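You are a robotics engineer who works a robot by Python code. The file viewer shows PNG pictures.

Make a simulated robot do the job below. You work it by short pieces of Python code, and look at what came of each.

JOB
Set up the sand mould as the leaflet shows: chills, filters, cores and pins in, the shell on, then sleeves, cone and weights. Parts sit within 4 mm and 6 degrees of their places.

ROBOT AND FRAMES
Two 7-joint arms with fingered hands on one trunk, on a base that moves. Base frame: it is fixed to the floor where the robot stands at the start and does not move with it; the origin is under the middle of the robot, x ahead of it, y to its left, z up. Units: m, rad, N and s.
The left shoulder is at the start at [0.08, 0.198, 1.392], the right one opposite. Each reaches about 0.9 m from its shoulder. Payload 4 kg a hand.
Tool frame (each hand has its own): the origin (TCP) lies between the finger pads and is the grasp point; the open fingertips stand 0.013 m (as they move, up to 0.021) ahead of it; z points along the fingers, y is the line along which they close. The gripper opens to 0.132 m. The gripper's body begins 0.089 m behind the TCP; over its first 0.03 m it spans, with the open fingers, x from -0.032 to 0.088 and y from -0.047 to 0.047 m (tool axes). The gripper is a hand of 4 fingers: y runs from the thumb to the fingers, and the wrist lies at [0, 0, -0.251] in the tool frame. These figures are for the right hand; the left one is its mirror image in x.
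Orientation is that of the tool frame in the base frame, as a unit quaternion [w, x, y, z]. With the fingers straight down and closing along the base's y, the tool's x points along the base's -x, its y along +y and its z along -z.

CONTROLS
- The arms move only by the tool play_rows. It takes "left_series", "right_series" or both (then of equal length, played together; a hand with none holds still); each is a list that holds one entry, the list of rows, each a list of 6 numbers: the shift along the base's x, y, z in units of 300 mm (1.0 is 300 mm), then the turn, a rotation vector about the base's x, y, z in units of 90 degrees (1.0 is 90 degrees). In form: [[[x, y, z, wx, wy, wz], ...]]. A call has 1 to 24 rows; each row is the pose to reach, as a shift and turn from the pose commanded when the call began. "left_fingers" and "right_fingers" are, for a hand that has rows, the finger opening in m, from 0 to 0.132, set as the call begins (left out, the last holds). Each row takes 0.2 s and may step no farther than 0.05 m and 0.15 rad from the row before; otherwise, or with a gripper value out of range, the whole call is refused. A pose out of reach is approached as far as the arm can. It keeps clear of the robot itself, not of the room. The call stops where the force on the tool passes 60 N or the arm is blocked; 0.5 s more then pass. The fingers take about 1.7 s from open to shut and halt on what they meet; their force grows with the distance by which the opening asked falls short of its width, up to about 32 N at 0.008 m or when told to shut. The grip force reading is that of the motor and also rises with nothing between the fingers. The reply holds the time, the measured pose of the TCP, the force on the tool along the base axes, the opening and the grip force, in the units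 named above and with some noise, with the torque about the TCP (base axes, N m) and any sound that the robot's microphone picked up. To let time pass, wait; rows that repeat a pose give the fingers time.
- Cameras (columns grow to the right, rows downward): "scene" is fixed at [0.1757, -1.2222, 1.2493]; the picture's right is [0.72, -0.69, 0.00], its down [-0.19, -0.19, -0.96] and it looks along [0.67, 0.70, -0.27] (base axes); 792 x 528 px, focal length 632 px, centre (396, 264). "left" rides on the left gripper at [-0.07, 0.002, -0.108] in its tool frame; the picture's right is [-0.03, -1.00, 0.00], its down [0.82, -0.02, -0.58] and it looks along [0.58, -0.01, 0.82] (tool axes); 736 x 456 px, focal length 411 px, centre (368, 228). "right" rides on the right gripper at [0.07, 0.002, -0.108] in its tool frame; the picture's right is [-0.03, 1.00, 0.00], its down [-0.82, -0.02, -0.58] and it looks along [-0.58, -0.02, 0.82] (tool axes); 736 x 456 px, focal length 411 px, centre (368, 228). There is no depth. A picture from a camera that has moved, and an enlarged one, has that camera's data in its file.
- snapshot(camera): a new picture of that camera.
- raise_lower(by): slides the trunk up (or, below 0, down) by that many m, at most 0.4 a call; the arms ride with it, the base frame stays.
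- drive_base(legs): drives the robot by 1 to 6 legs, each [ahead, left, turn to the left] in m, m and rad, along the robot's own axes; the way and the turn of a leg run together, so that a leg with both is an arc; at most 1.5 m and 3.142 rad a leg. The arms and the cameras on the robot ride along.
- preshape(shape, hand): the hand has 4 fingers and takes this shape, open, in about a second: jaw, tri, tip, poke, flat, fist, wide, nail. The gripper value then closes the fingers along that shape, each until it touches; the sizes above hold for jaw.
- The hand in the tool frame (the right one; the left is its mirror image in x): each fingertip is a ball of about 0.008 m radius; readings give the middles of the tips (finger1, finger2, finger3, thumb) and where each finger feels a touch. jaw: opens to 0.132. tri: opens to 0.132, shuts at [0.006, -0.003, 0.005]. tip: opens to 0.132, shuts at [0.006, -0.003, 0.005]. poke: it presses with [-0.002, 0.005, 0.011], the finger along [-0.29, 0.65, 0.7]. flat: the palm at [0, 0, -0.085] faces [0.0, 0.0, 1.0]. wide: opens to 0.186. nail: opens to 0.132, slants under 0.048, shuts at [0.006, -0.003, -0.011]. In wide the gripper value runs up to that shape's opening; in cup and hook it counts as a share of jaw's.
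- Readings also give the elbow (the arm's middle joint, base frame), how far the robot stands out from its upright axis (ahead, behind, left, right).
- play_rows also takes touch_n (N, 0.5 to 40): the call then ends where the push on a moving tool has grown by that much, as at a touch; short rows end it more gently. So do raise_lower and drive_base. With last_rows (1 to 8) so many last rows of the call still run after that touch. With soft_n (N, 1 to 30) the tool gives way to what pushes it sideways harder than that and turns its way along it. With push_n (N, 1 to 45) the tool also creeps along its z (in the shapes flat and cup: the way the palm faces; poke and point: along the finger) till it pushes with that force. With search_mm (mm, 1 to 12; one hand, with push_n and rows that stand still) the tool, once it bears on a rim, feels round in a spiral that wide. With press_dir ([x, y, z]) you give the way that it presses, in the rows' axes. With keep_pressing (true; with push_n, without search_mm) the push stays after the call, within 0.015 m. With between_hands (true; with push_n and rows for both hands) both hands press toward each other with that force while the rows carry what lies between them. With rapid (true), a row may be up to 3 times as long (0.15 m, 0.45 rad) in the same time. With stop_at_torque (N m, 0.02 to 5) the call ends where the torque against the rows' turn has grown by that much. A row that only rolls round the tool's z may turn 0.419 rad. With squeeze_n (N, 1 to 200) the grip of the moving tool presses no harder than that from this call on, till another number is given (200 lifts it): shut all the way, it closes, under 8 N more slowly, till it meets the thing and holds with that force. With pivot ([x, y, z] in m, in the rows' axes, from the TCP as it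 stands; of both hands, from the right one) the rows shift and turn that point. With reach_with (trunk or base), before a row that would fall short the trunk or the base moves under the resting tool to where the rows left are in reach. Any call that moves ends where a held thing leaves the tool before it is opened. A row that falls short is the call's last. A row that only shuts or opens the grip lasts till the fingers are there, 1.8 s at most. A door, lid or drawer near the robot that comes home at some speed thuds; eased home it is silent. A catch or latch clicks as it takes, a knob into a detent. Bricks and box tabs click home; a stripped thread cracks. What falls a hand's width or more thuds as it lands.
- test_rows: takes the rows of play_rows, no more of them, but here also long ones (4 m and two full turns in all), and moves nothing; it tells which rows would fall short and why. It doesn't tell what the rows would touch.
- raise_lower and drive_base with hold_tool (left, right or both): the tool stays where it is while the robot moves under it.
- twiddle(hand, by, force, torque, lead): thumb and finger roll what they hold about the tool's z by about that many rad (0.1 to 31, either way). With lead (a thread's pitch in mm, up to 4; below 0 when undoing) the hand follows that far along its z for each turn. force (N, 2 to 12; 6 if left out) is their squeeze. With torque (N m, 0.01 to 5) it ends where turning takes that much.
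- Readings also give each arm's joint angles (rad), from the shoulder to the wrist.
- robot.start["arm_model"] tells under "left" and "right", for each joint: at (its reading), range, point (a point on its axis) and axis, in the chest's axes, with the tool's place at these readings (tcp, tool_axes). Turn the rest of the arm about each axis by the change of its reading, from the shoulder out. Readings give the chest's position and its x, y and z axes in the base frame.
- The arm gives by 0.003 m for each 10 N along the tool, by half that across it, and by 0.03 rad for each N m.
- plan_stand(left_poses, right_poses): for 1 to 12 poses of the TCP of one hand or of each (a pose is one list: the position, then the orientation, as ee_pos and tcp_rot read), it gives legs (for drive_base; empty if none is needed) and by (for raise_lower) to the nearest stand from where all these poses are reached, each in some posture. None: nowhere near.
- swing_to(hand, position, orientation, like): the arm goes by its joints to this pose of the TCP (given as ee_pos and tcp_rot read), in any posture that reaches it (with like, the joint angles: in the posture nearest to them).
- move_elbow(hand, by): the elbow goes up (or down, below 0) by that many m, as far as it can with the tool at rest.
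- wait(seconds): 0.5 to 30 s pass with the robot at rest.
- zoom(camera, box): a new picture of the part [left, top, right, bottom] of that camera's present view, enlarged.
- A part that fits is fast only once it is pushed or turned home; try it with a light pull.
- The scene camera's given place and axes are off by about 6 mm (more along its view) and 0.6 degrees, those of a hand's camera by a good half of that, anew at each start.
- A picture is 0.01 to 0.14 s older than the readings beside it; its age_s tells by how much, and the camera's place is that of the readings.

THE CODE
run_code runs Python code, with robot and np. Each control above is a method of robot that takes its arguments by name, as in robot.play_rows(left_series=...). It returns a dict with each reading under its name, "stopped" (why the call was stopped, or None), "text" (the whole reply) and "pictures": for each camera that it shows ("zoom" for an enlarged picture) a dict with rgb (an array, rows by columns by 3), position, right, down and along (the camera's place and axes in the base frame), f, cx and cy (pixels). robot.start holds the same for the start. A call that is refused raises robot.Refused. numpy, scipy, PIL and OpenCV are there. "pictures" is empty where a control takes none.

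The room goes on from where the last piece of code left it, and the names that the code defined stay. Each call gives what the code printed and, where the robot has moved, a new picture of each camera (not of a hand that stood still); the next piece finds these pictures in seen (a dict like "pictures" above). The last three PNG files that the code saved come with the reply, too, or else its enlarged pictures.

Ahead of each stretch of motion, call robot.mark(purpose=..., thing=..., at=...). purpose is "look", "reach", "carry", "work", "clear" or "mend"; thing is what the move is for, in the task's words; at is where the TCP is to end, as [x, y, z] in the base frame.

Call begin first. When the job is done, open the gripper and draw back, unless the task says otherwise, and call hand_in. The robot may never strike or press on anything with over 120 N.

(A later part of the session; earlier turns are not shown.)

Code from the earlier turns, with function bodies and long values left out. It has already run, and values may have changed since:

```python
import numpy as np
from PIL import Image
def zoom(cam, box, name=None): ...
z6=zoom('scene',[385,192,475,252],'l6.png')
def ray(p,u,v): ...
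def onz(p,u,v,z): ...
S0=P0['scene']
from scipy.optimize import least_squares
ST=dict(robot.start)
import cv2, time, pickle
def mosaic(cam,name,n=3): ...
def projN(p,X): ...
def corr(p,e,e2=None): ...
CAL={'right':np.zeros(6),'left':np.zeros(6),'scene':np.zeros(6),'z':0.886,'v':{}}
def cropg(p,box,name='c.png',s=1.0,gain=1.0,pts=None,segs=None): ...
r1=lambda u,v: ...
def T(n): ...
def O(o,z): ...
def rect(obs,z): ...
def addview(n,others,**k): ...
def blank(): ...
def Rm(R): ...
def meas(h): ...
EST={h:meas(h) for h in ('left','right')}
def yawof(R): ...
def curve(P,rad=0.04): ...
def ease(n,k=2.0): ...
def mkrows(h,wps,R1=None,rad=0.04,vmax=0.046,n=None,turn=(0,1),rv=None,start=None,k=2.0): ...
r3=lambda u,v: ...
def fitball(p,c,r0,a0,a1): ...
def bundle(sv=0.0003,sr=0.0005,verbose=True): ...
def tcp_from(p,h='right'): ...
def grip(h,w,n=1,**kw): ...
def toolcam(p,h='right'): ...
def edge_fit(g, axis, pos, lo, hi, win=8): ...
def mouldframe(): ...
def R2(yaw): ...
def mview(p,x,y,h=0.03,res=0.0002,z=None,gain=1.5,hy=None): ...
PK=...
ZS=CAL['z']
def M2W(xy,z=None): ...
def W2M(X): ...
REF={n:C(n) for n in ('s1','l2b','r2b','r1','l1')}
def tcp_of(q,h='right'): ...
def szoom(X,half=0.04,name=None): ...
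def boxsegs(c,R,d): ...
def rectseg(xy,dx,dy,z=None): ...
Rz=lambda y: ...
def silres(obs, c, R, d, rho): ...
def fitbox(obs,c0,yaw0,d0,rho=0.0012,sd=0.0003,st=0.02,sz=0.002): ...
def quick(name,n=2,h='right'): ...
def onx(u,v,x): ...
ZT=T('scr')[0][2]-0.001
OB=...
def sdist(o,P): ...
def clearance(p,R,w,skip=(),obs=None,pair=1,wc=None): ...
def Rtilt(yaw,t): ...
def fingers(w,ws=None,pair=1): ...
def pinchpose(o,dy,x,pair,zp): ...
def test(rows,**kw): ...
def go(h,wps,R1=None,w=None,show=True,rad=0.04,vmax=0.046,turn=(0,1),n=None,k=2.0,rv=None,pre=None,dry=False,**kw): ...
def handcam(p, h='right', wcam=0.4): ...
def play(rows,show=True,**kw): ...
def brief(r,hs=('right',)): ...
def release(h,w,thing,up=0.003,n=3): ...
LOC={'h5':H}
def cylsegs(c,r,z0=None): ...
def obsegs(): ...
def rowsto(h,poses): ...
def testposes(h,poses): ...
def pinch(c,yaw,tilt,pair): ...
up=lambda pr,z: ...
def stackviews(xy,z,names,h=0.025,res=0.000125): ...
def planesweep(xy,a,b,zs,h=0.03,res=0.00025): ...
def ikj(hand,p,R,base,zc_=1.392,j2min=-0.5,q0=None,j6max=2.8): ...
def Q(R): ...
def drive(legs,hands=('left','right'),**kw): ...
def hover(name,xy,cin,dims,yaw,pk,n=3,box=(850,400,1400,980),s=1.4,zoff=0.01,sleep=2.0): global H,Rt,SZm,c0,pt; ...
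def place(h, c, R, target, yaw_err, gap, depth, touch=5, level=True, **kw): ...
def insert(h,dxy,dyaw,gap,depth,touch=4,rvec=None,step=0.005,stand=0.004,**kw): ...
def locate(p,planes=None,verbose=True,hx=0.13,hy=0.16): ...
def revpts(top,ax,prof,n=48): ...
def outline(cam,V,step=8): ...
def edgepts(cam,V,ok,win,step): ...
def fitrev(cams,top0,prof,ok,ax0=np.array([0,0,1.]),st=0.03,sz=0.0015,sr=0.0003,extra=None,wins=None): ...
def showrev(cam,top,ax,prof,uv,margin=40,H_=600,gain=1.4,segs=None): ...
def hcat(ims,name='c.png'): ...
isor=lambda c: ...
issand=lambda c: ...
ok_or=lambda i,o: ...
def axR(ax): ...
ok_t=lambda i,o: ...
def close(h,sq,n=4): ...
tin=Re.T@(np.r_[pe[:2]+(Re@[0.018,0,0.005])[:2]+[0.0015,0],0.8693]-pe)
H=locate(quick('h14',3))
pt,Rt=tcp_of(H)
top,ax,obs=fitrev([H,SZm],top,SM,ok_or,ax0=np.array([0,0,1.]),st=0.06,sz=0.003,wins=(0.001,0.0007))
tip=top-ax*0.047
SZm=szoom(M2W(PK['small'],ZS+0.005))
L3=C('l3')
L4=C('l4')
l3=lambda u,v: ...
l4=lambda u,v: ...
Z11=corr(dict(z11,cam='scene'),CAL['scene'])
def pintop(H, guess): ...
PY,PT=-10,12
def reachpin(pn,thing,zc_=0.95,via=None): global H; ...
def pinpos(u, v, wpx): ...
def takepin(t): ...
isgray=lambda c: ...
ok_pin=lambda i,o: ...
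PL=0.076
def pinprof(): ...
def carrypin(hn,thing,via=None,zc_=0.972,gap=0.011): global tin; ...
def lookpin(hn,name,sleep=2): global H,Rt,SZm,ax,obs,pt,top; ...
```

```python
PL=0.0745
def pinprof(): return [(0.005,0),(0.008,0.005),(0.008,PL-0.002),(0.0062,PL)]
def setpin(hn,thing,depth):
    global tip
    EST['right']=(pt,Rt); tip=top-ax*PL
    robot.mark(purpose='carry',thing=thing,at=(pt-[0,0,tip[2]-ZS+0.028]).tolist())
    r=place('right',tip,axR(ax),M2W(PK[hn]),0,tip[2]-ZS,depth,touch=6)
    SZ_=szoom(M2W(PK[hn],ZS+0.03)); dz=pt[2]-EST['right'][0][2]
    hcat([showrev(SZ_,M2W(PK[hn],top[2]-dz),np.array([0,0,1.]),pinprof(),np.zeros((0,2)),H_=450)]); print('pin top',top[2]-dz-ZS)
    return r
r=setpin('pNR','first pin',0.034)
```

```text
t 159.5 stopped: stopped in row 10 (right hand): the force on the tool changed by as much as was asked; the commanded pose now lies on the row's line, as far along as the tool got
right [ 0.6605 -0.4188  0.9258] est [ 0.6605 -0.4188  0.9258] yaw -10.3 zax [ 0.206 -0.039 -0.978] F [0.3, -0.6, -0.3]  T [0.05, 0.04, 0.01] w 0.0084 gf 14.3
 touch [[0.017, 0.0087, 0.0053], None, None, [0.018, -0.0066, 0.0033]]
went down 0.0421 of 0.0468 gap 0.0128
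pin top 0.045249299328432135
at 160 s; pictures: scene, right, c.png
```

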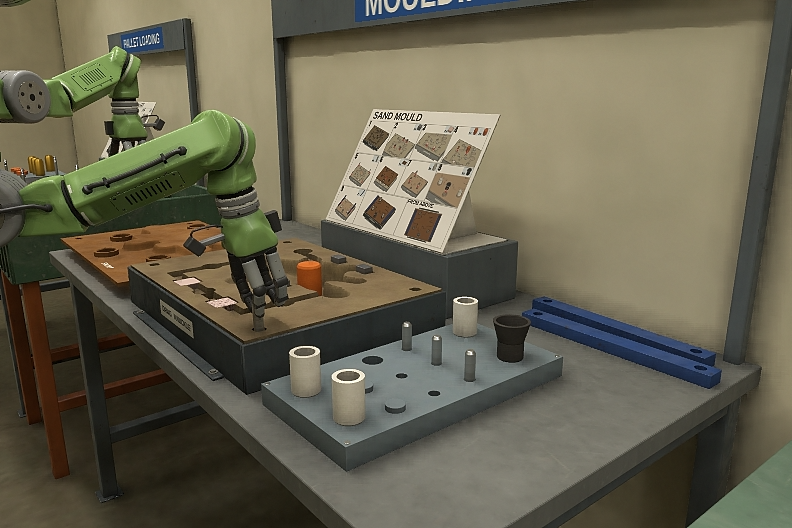

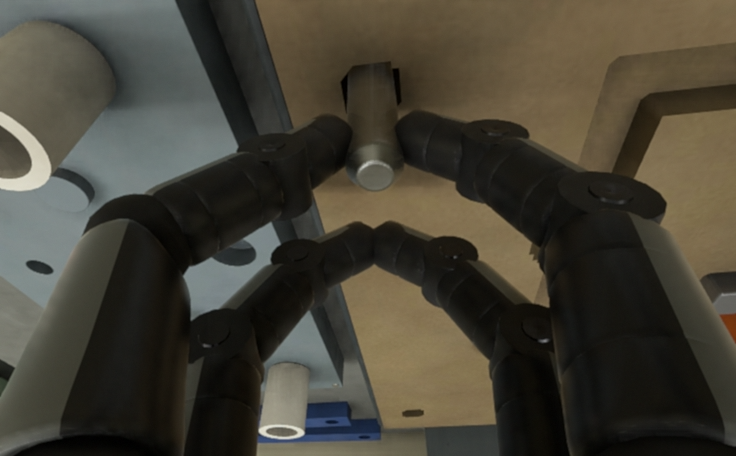

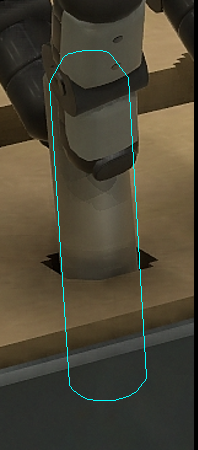

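```python
release('right',0.029,'first pin',up=0.003,n=3); del OB['pinC']
reachpin('pinD','second pin',0.963)
```

```text
t 164.1 stopped: None
right [ 0.8457 -0.6921  0.9016] est [ 0.8462 -0.6912  0.9021] yaw -9.6 zax [ 0.212 -0.036 -0.977] F [-0.7, 0.4, 0.0]  T [-0.04, 0.02, 0.01] w 0.0273 gf 0.1
[273.8933 267.7956]
at 164 s; pictures: scene, right, c.png
```

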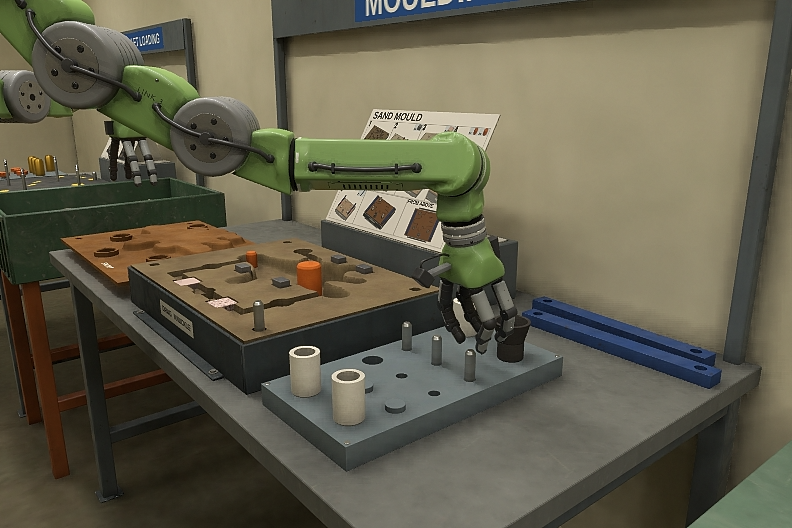

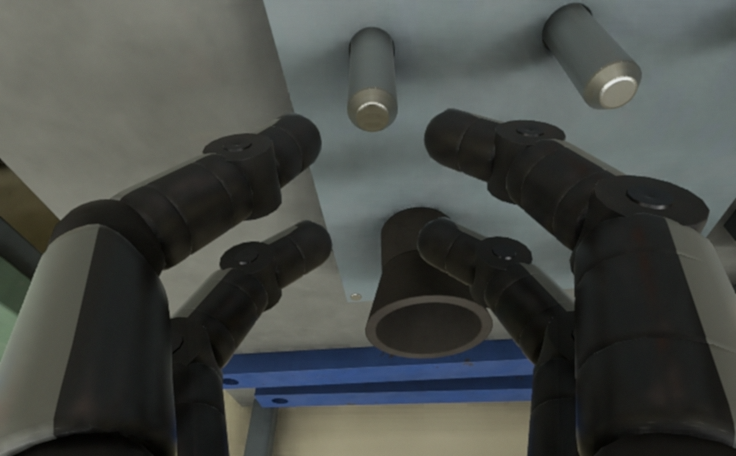

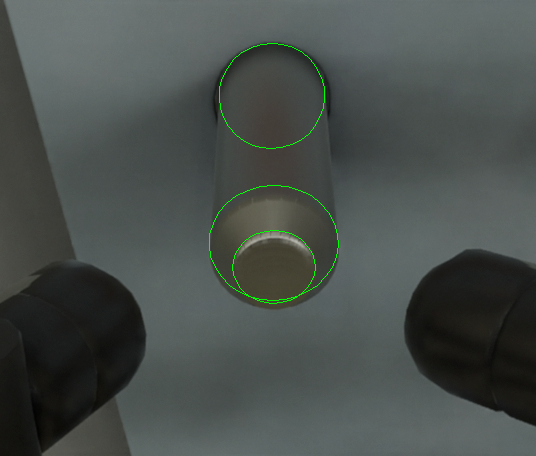

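```python
r=takepin(pinpos(274,274,129))
assert r['right_touch'][0] is not None and r['right_touch'][3] is not None
r=carrypin('pFR','second pin')
lookpin('pFR','h16')
```

```text
by size [ 0.8299 -0.688   0.8815] by height [ 0.8309 -0.6882  0.88  ]
t 167.3 stopped: None
right [ 0.8462 -0.6923  0.8763] est [ 0.8467 -0.6914  0.8767] yaw -9.9 zax [ 0.204 -0.04  -0.978] F [-0.6, 0.2, 0.3] [-0.04, -0.12, -0.02] T [-0.04, -0.04, 0.0] w 0.0071 gf 14.2
 touch [[0.019, 0.008, 0.0053], None, None, [0.0188, -0.007, 0.0051]]
[[0.0173, 0.0129, 0.0058], [-0.0183, 0.0061, 0.004], [-0.0174, -0.0045, 0.0043], [0.0184, -0.0116, 0.0052]]
t 170.9 stopped: None
right [ 0.9825 -0.4485  0.967 ] est [ 0.982  -0.4473  0.9675] yaw -9.9 zax [ 0.204 -0.04  -0.978] F [-0.4, 0.2, -0.9]  T [0.01, -0.02, 0.0] w 0.0069 gf 14.2
 touch [[0.0186, 0.0083, 0.0052], None, None, [0.0173, -0.0065, 0.0048]]
locate n 58 corr [ 0.3 -0.3 -0.1  0.1  0.1 -0.3] med 9e-05
[ 0.9829 -0.4484  0.9673]
rev top [ 0.9756 -0.4466  0.9733] ax [ 0.135 -0.011  0.991] dr 0.0 n [26, 13] res 0.38
offset at tip [ 0.0002 -0.0019] 0.014084483877002452
at 171 s; pictures: scene, right, c.png
```

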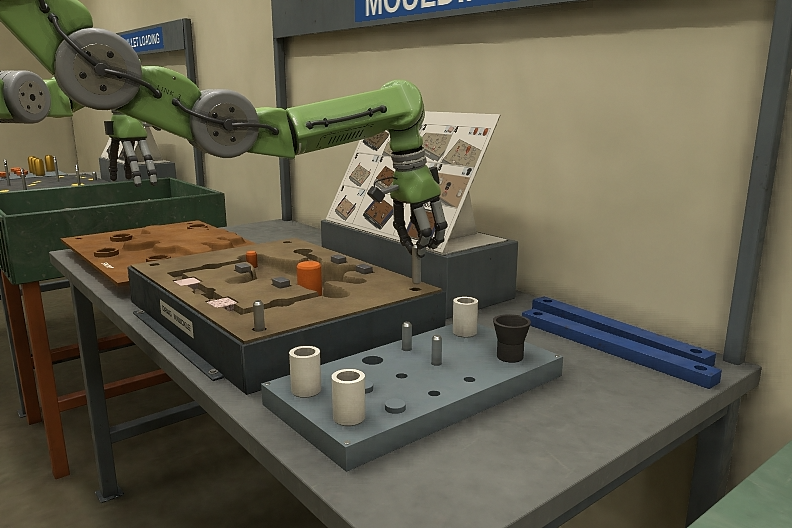

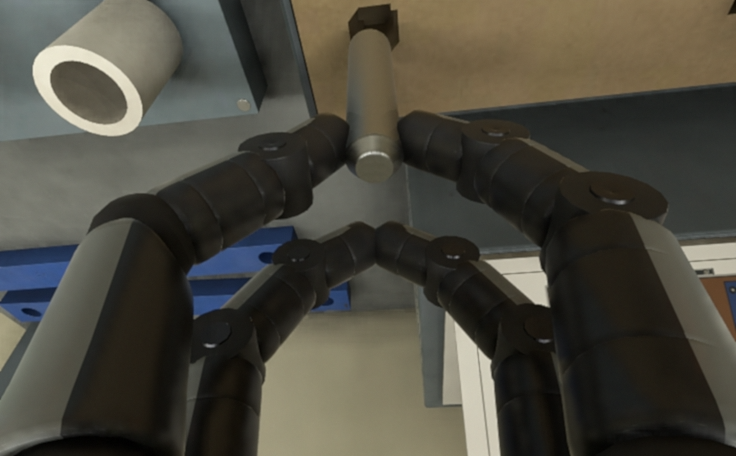

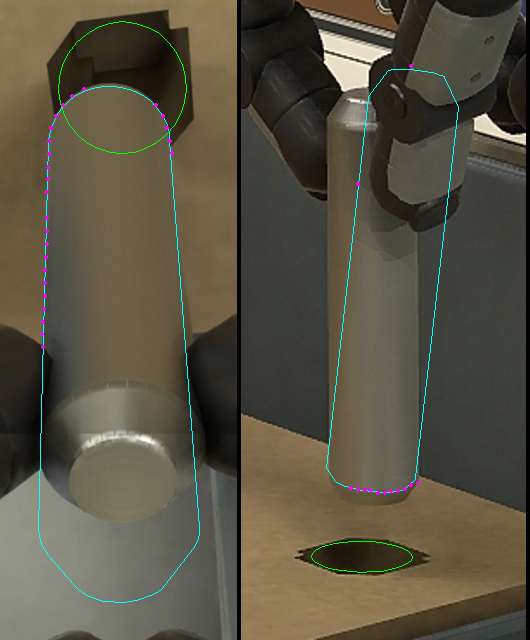

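```python
def ok_pin(i,o):
    if issand(o): return (i[0]/max(i[2],1))<0.95*(o[0]/max(o[2],1)) or i.sum()<0.85*o.sum()
    return o.sum()>60 and np.abs(i-o).sum()>14 and i.sum()>110
top,ax,obs=fitrev([H,SZm],pt+Rt@tin-[0,0,0.001],pinprof(),ok_pin,st=0.02,sz=0.002,sr=0.0001,wins=(0.002,0.0012,0.0007))
hcat([showrev(o[0],top,ax,pinprof(),o[1],segs=cylsegs(M2W(PK['pFR']),0.009),H_=640) for o in obs])
tip=top-ax*PL; print('offset at tip',W2M(tip)-PK['pFR'],tip[2]-ZS)
```

```text
rev top [ 0.9664 -0.4446  0.9715] ax [-0.003  0.018  1.   ] dr -0.0 n [51, 99] res 0.17
offset at tip [ 0.0013 -0.0019] 0.011613790669855573
at 171 s; pictures: c.png
```

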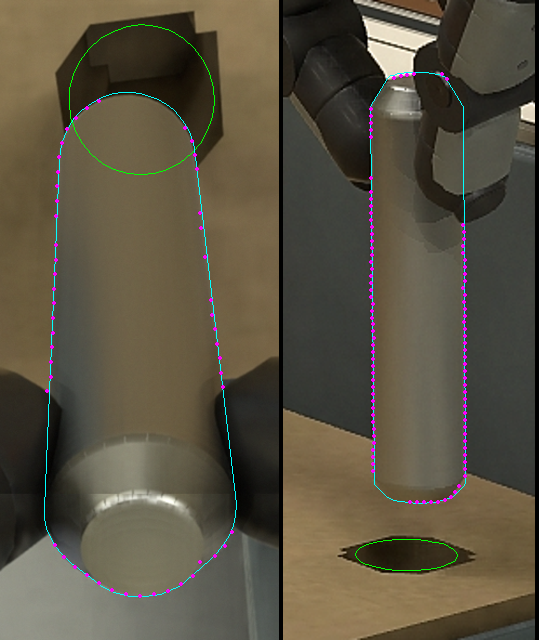

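```python
r=setpin('pFR','second pin',0.0305)
```

```text
t 173.1 stopped: None
right [ 0.9816 -0.4453  0.9281] est [ 0.9819 -0.4469  0.926 ] yaw -10.0 zax [ 0.196 -0.021 -0.98 ] F [0.6, -0.2, 3.4]  T [-0.01, 0.04, 0.0] w 0.0069 gf 13.6
 touch [[0.0194, 0.0072, 0.0054], None, None, [0.0184, -0.0068, 0.0051]]
went down 0.0413 of 0.0422 gap 0.0117
pin top 0.04479823091632418
at 173 s; pictures: scene, right, c.png
```

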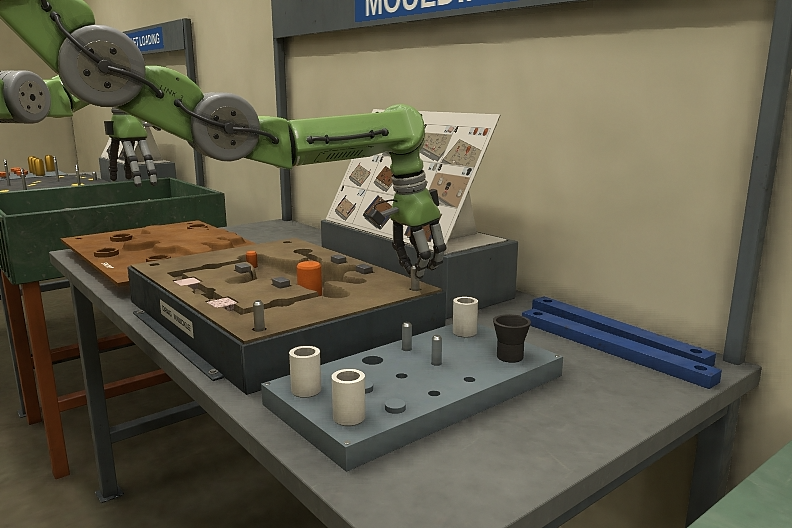

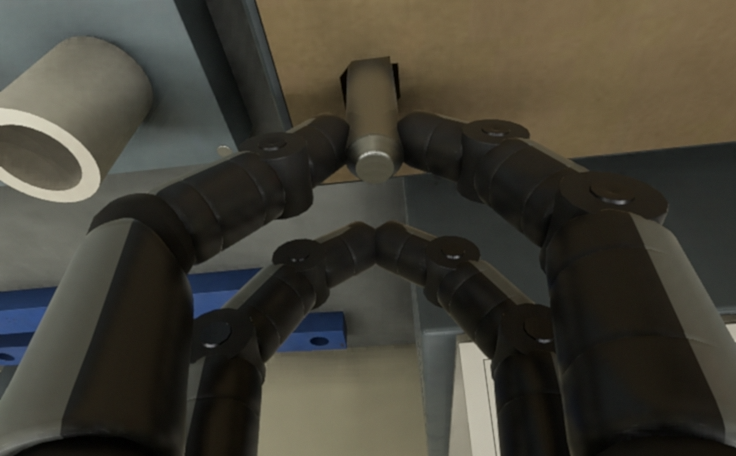

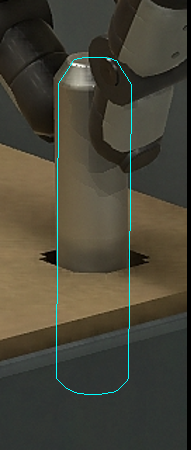

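```python
release('right',0.029,'second pin',up=0.003,n=3); del OB['pinD']
reachpin('pinB','third pin',0.963)
```

```text
t 177.3 stopped: None
right [ 0.8521 -0.62    0.9007] est [ 0.8518 -0.6198  0.9016] yaw -10.0 zax [ 0.212 -0.037 -0.976] F [0.0, -0.4, -1.0]  T [0.02, -0.04, 0.02] w 0.0285 gf 0.0
[270.6115 266.8299]
at 177 s; pictures: scene, right, c.png
```

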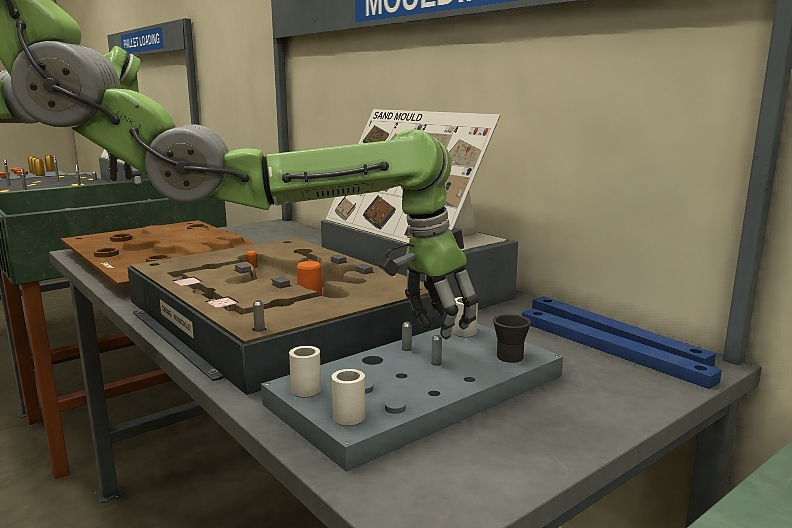

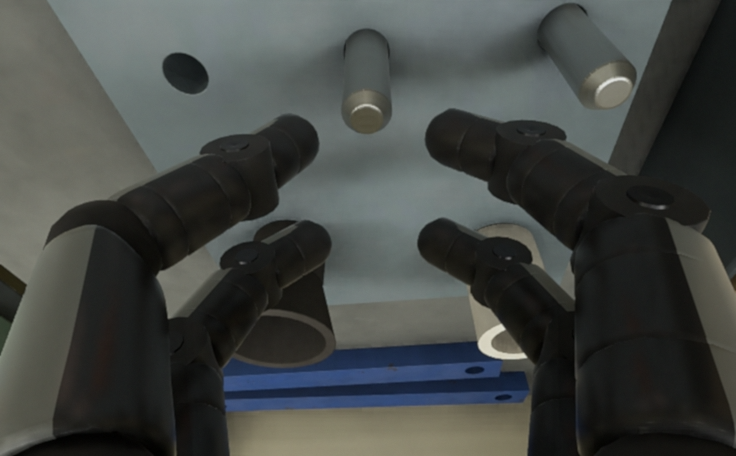

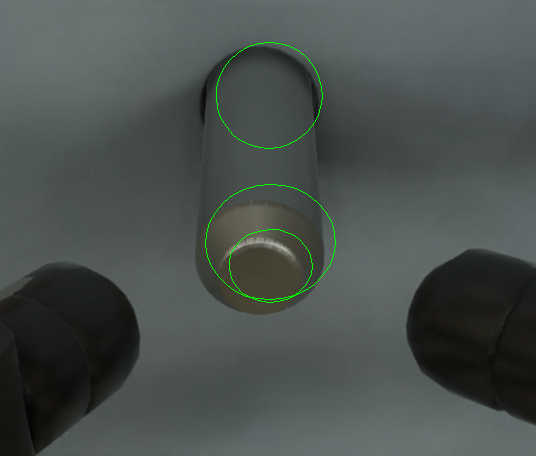

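```python
def lookpin(hn,name,sleep=2):
    global H,pt,Rt,SZm,top,ax,obs
    time.sleep(sleep)
    H=locate(quick(name,3)); LOC[name]=H; pt,Rt=tcp_of(H); print(pt)
    SZm=szoom(M2W(PK[hn],ZS+0.04))
    top,ax,obs=fitrev([H,SZm],pt+Rt@tin,pinprof(),ok_pin,st=0.02,sz=0.002,sr=0.0001,wins=(0.0025,0.0012,0.0007))
    hcat([showrev(o[0],top,ax,pinprof(),o[1],segs=cylsegs(M2W(PK[hn]),0.009),H_=640) for o in obs])
    tip=top-ax*PL; print('offset at tip',W2M(tip)-PK[hn],tip[2]-ZS)
r=takepin(pinpos(260,279,128.5))
assert r['right_touch'][0] is not None and r['right_touch'][3] is not None
r=carrypin('pNL','third pin',zc_=0.982)
lookpin('pNL','h17')
```

```text
by size [ 0.8359 -0.6182  0.8811] by height [ 0.8366 -0.6184  0.88  ]
t 180.2 stopped: None
right [ 0.8533 -0.6208  0.876 ] est [ 0.853  -0.621   0.8764] yaw -9.9 zax [ 0.205 -0.036 -0.978] F [0.2, 0.7, 0.6] [0.21, 0.1, 0.07] T [-0.02, 0.0, -0.01] w 0.0082 gf 14.0
 touch [[0.0187, 0.0069, 0.0045], None, None, [0.018, -0.0088, 0.0051]]
[[0.0184, 0.0117, 0.0051], [-0.0178, 0.0056, 0.0042], [-0.0186, -0.0041, 0.0037], [0.0178, -0.0131, 0.0049]]
t 185.9 stopped: None
right [0.7016 0.06   0.9686] est [0.7019 0.0584 0.9678] yaw -9.9 zax [ 0.204 -0.038 -0.978] F [-1.2, -0.1, -1.5]  T [-0.02, -0.01, 0.01] w 0.0081 gf 14.2
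 touch [[0.0188, 0.0064, 0.0045], None, None, [0.0185, -0.0078, 0.0043]]
locate n 17 corr [-1.2  0.3 -0.2  0.2 -1.6  0.9] med 0.0001
[0.7015 0.0594 0.9683]
rev top [0.6843 0.0622 0.9732] ax [-0.004  0.01   1.   ] dr -0.0 n [45, 109] res 0.23
offset at tip [-0.0012  0.0008] 0.01328094470991592
at 186 s; pictures: scene, right, c.png
```

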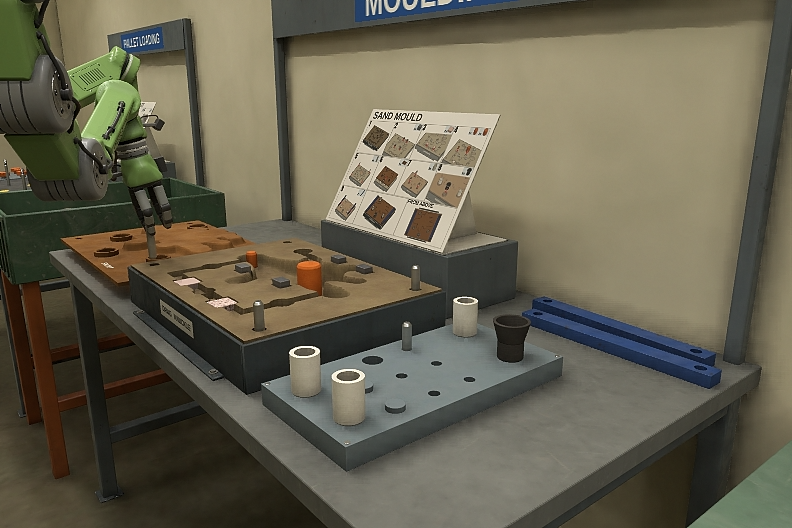

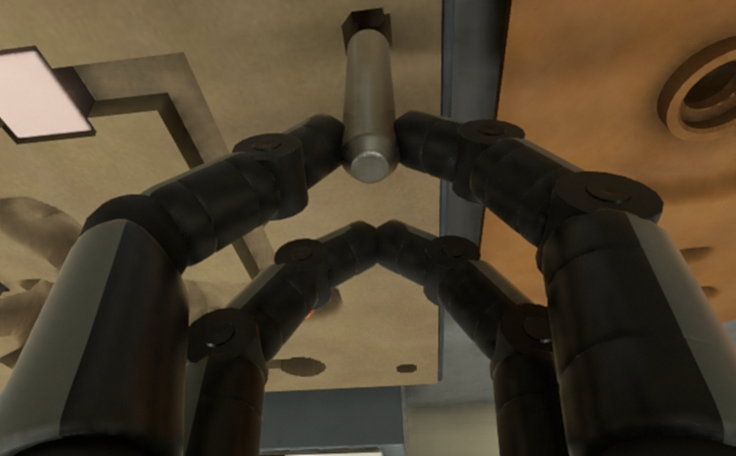

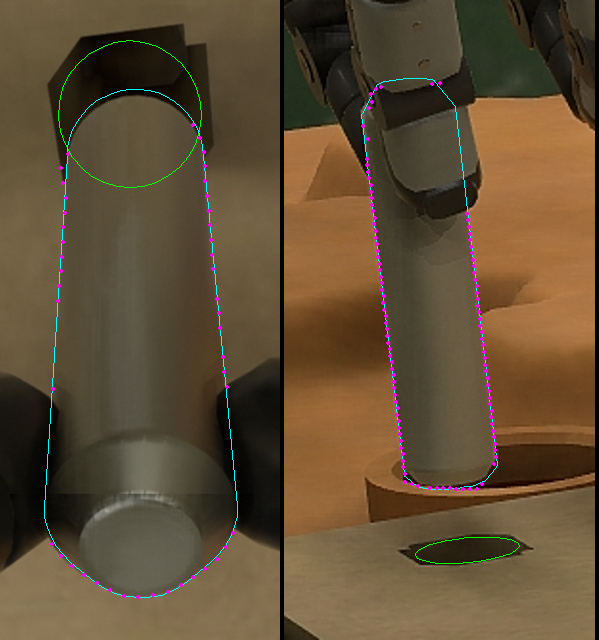

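```python
ax=ax+np.array([-0.008,0,0]); ax/=np.linalg.norm(ax)
r=setpin('pNL','third pin',0.0305)
```

```text
t 188.6 stopped: stopped in row 9 (right hand): the force on the tool changed by as much as was asked; the commanded pose now lies on the row's line, as far along as the tool got
right [0.7033 0.0566 0.926 ] est [0.7033 0.0566 0.926 ] yaw -9.9 zax [ 0.189 -0.026 -0.982] F [1.2, 1.1, 1.0]  T [0.03, 0.02, 0.0] w 0.0081 gf 13.9
 touch [[0.019, 0.0074, 0.0044], None, None, [0.0178, -0.0081, 0.0047]]
went down 0.0423 of 0.044 gap 0.0135
pin top 0.04547282944495057
at 189 s; pictures: scene, right, c.png
```

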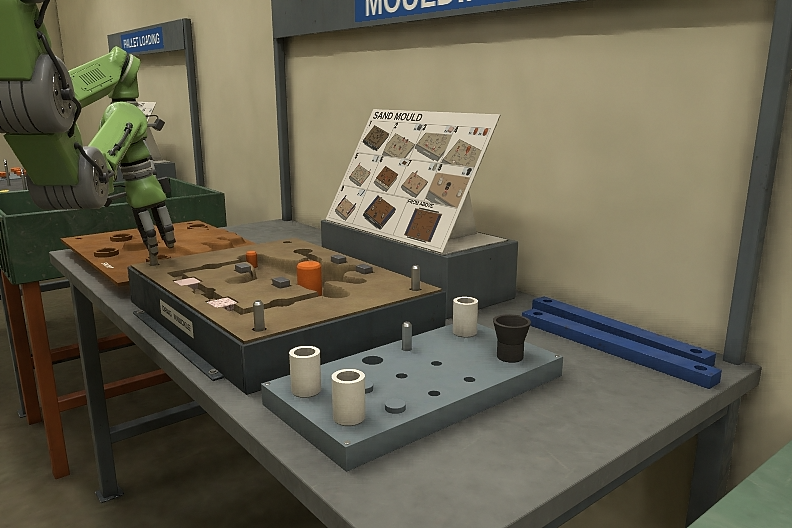

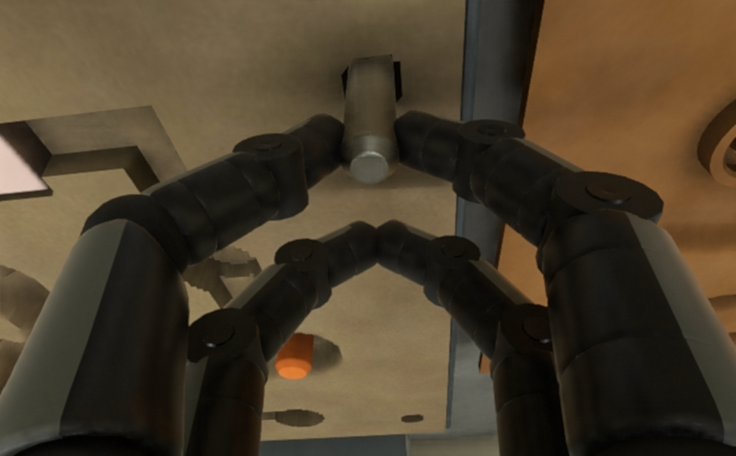

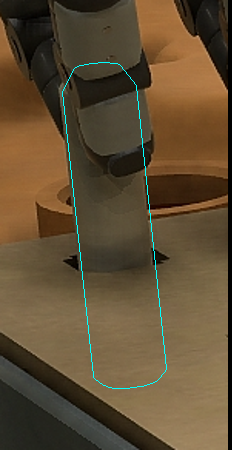

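```python
release('right',0.029,'third pin',up=0.003,n=3); del OB['pinB']
reachpin('pinA','fourth pin',0.963)
```

```text
t 194.3 stopped: None
right [ 0.8585 -0.5469  0.9019] est [ 0.8579 -0.5477  0.9019] yaw -10.0 zax [ 0.213 -0.035 -0.977] F [0.2, 1.0, 0.0]  T [-0.02, -0.03, -0.01] w 0.0289 gf 0.1
[266.4861 264.8224]
at 194 s; pictures: scene, right, c.png
```

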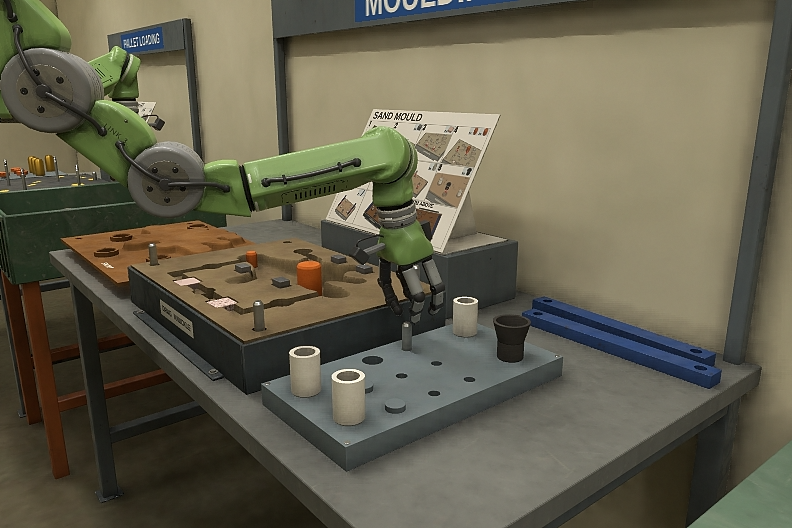

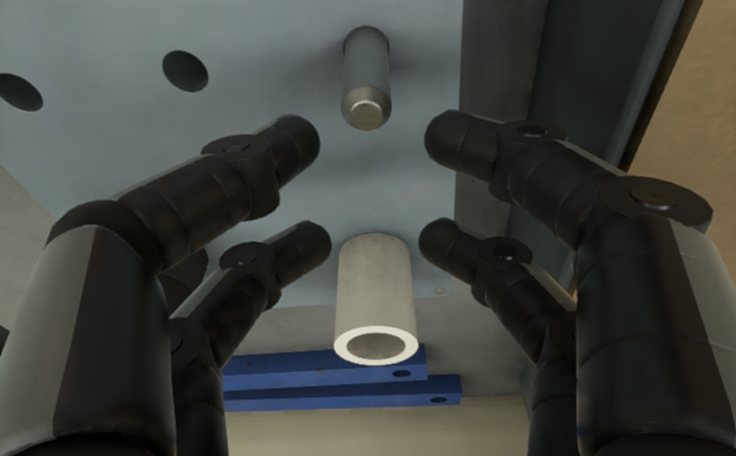

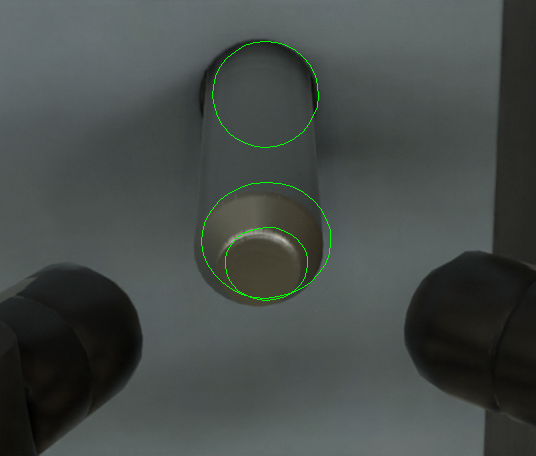

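```python
Sc=corr(dict(S0,cam='scene'),CAL['scene']); print('table leg',onz(Sc,108,499,0.0),'orange leg',onz(Sc,60,476,0.0))
r=takepin(pinpos(258,270,128))
assert r['right_touch'][0] is not None and r['right_touch'][3] is not None
del OB['pinA']
pe,Re=EST['right']; tin=Re.T@(np.r_[pe[:2]+(Re@[0.018,0,0.005])[:2],0.880]-pe)
tg=M2W(PK['pFL'],ZS+PL+0.013)-Re@tin; step=np.array([0.07,0.26,0]); w1=np.r_[(tg-step)[:2],0.98]
robot.mark(purpose='carry',thing='fourth pin',at=tg.tolist())
r=go('right',[[pe[0],pe[1],0.982],w1],Re,rad=[0.025],pre=[[0,0,0.006],[0,0,0.02],[0,0,0.04]],k=2)
r=drive([[step[0]-0.002,step[1],0]])
r=go('right',[tg],Re,vmax=0.008)
lookpin('pFL','h18')
```

```text
table leg [0.6915 0.6392 0.    ] orange leg [0.6208 0.8758 0.    ]
by size [ 0.8415 -0.5463  0.8802] by height [ 0.8416 -0.5463  0.88  ]
t 197.2 stopped: None
right [ 0.8574 -0.5483  0.8766] est [ 0.8574 -0.5488  0.8762] yaw -10.2 zax [ 0.202 -0.038 -0.979] F [-0.2, -0.3, 0.7] [-0.18, -0.19, -0.06] T [0.0, -0.03, 0.02] w 0.0083 gf 13.5
 touch [[0.0187, 0.008, 0.0041], None, None, [0.0181, -0.0071, 0.0046]]
[[0.0175, 0.0137, 0.0043], [-0.0179, 0.0055, 0.0027], [-0.0177, -0.0054, 0.0026], [0.018, -0.013, 0.0052]]
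t 201.2 stopped: None
right [ 0.9493 -0.231   0.9795] est [ 0.9505 -0.2292  0.9798] yaw -10.2 zax [ 0.202 -0.038 -0.979] F [0.1, -0.4, -1.2]  T [-0.02, -0.03, -0.02] w 0.0084 gf 13.6
 touch [[0.0183, 0.0083, 0.0037], None, None, [0.018, -0.0062, 0.005]]
t 203.3 stopped: None
left [0.8226 0.5593 1.0408] est [0.8226 0.5593 1.0408] yaw -0.1 zax [ 0.002  0.002 -1.   ] F [0.0, -0.6, 0.8]  T [-0.01, 0.02, -0.01] w 0.1322 gf 0.1
right [1.0186 0.0259 0.9805] est [1.0186 0.0259 0.9805] yaw -10.1 zax [ 0.205 -0.034 -0.978] F [0.1, 0.4, -1.7]  T [0.01, -0.03, 0.0] w 0.0083 gf 13.7
 touch [[0.0193, 0.0086, 0.0052], None, None, [0.0183, -0.0072, 0.0041]]
[0.3631, 0.1619, -0.01] [0.3737, 0.1557, 1.4022]
t 204.2 stopped: None
right [1.0225 0.033  0.9689] est [1.0214 0.032  0.969 ] yaw -10.2 zax [ 0.202 -0.038 -0.979] F [-0.5, -0.6, -1.2]  T [0.01, 0.02, 0.03] w 0.0083 gf 14.5
 touch [[0.0193, 0.0086, 0.0052], None, None, [0.0191, -0.0065, 0.0047]]
locate n 5 corr [-0.2  0.5 -0.4  0.8  0.2 -0.6] med 8e-05
[1.021  0.0333 0.9686]
rev top [1.0044 0.0378 0.9746] ax [-0.003  0.028  1.   ] dr -0.0001 n [40, 108] res 0.15
offset at tip [-0.0002  0.0012] 0.014710452660394724
at 204 s; pictures: scene, right, left, c.png
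```

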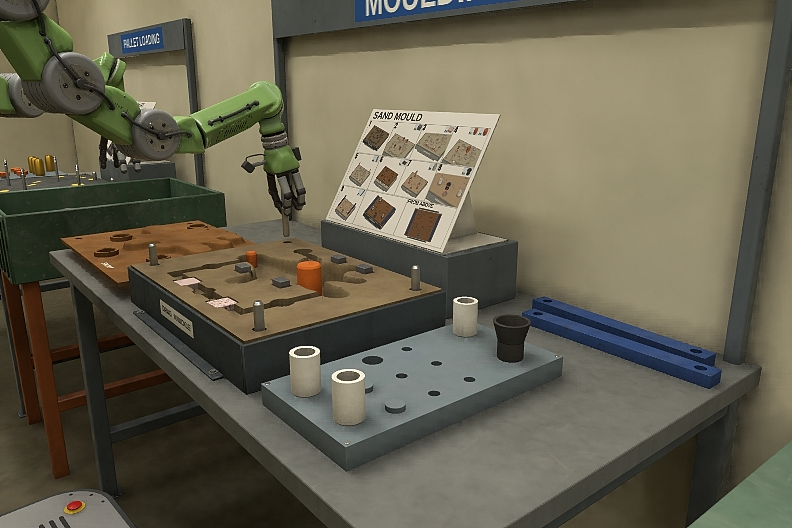

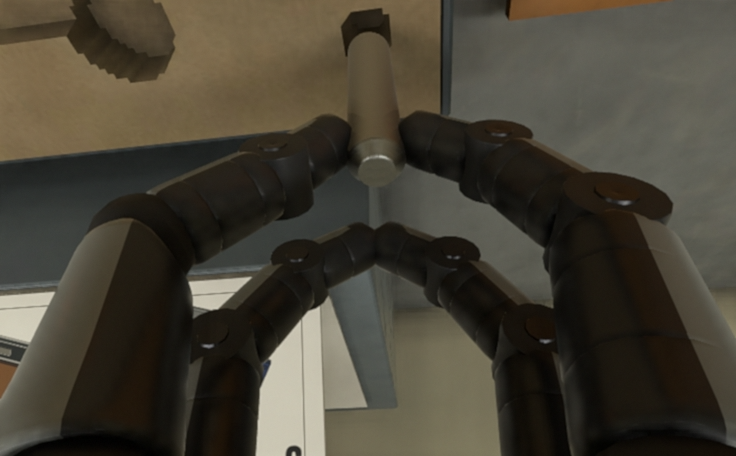

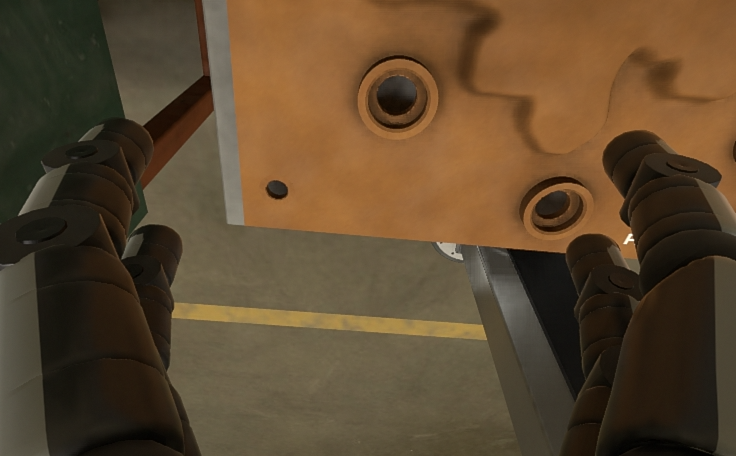

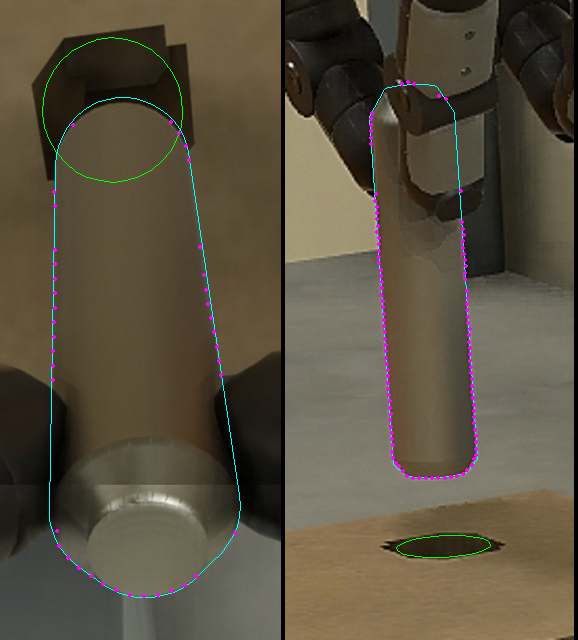

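```python
mosaic('left','l5')
ax=ax+np.array([-0.005,0,0]); ax/=np.linalg.norm(ax)
r=setpin('pFL','fourth pin',0.030)
```

```text
t 206.6 stopped: None
right [1.0215 0.029  0.9262] est [1.0213 0.0298 0.9244] yaw -10.1 zax [ 0.199 -0.012 -0.98 ] F [-0.5, 1.2, 2.3]  T [0.05, 0.03, 0.03] w 0.0083 gf 14.2
 touch [[0.0192, 0.0087, 0.0052], None, None, [0.0183, -0.0066, 0.0057]]
went down 0.0442 of 0.0449 gap 0.0149
pin top 0.045024473541447674
at 207 s; pictures: scene, right, c.png
```

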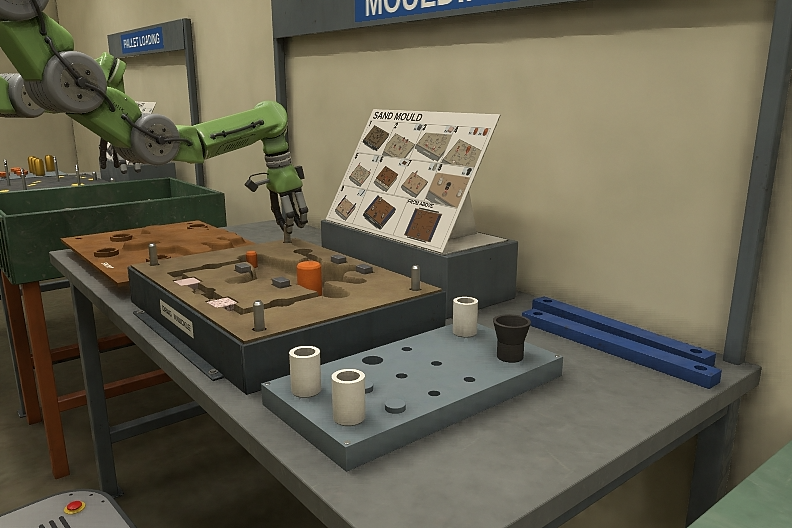

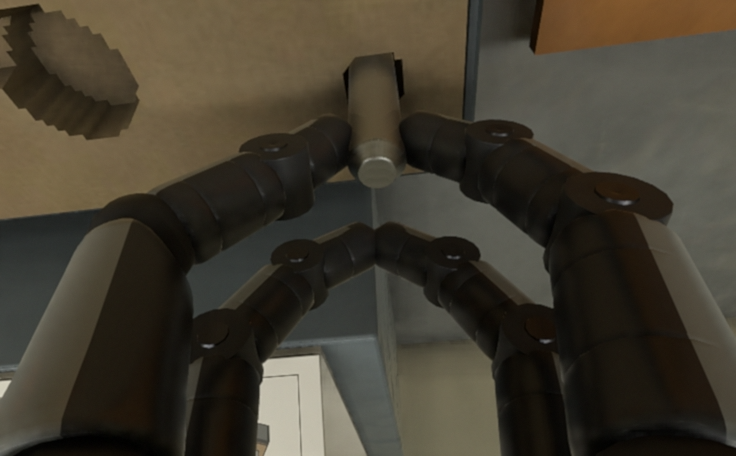

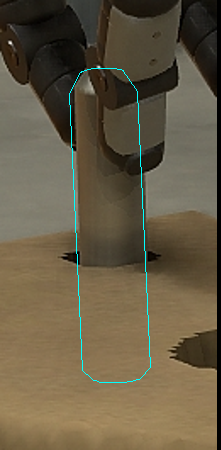

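```python
release('right',0.029,'fourth pin',up=0.003,n=3)
def sz(box): return corr(dict(zoom('scene',box),cam='scene'),CAL['scene'])
A=sz([50,215,182,303]); B=sz([150,200,282,288])
Image.fromarray(np.clip(np.vstack([A['rgb'][:450],B['rgb'][60:330]])*1.3,0,255).astype(np.uint8)).save('c.png')
# leaflet's view from above, rectified to the shell's corners
Hm=cv2.getPerspectiveTransform(np.float32([[268,144],[503,195],[400,439],[171,379]]),np.float32([[0,0],[540,0],[540,400],[0,400]]))
Image.fromarray(np.clip(cv2.warpPerspective(z6['rgb'],Hm,(540,400),flags=cv2.INTER_CUBIC)*1.8,0,255).astype(np.uint8)).resize((810,600)).save('d.png')
```

```text
at 208 s; pictures: scene, right, c.png, d.png
```

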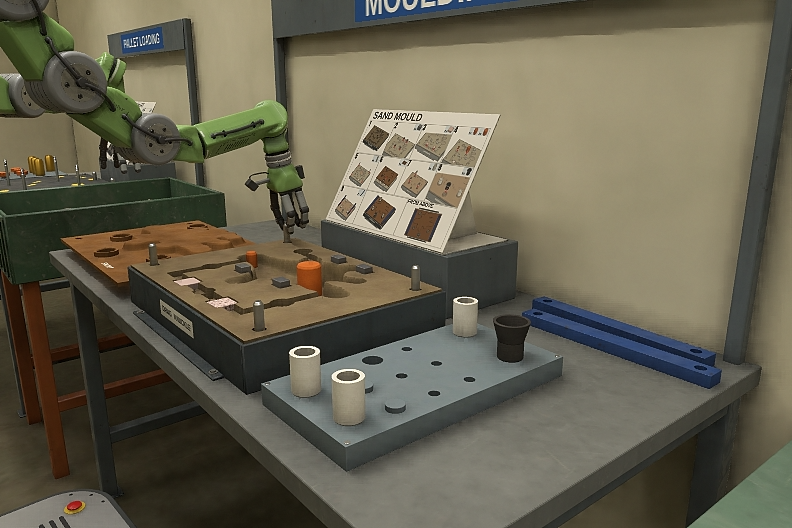

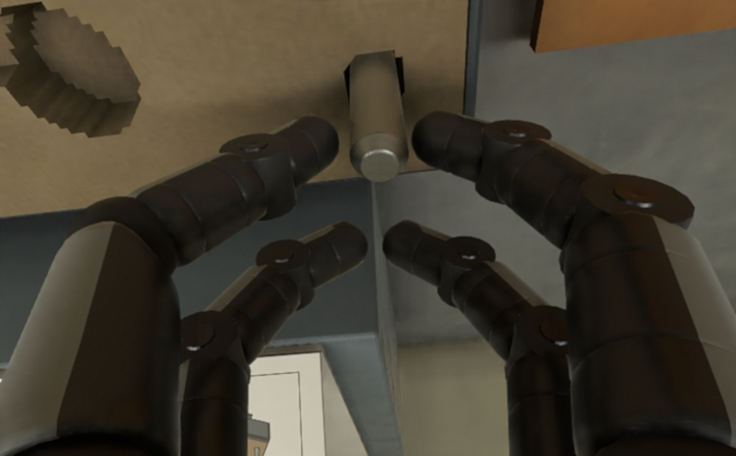

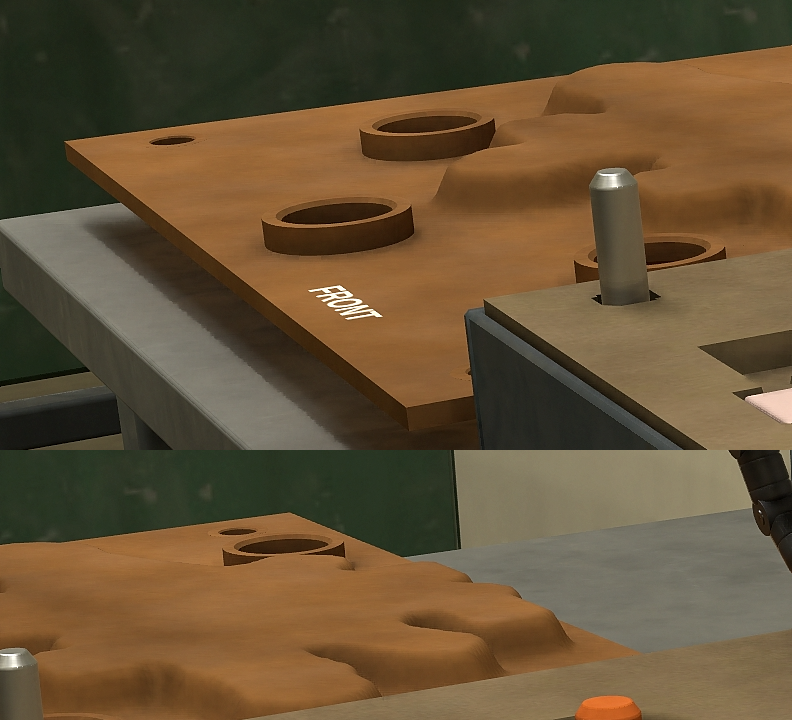

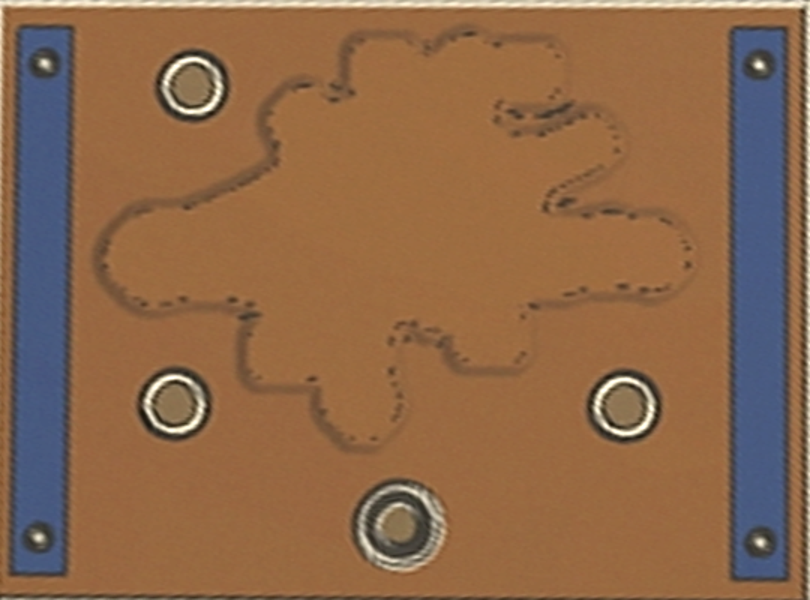

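```python
print(ST['right_gripper_width'])
obsS=[(A,(65,141),(-0.2,0.27,0)),(A,(407,405),(-0.2,-0.27,0)),(A,(172,141),(-0.16,0.24,0)),(B,(289,123),(0.2,0.27,0)),(B,(236,142),(0.16,0.24,0)),
      (L3,(1189/0.8,200+549/0.8),(-0.2,-0.27,0)),(L3,(1144/0.8,200+472/0.8),(-0.16,-0.24,0)),(L4,(400+1145/0.9,563/0.9),(-0.2,-0.27,0))]
def fsh(x,obs): return np.concatenate([(projN(c_,x[:3]+Rz(x[3])@np.array(P))-uv)*((x[:3]-c_['position'])@c_['along'])/c_['f']*(1000 if c_['cam']=='scene' else 300) for c_,uv,P in obs])
s=least_squares(fsh,[0.853,0.387,0.84,-4.7],args=(obsS,),x_scale=[1e-3,1e-3,1e-3,0.1]); SH=s.x; print(SH,s.fun.round(1))
S2W=lambda xy,dz=0: SH[:3]+Rz(SH[3])@np.array([xy[0],xy[1],dz])
W2S=lambda X: (Rz(-SH[3])@(np.array(X)-SH[:3]))
for n,(c_,u,v) in dict(CL=(A,427,121),CS=(A,337,212),CF=(B,283,156),CR=(Z11,650,276),CR2=l3(959,265),CS2=l3(529,418)).items(): print(n,W2S(onz(c_,u,v,SH[2]+0.012)))
Image.fromarray(np.hstack([mview(REF['s1'],*xy,h=0.035,res=0.00025) for xy in ((0.145,0.14),(-0.07,-0.15),(-0.07,0.15),(-0.15,0))])).save('c.png')
```

```text
0.0254
[ 0.8528  0.3882  0.8397 -4.6125] [-0.5  0.1  0.2  0.8  0.1 -0.4 -0.1 -0.4  0.5 -0.5 -0.4 -0.1 -0.3 -0.1 -0.1  0.4]
CL [-0.0696  0.1508  0.012 ]
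CS [-0.1509 -0.0034  0.012 ]
CF [0.1429 0.1342 0.012 ]
CR [-0.0701 -0.1513  0.012 ]
CR2 [-0.0685 -0.1512  0.012 ]
CS2 [-0.1489 -0.0015  0.012 ]
at 208 s; pictures: c.png
```

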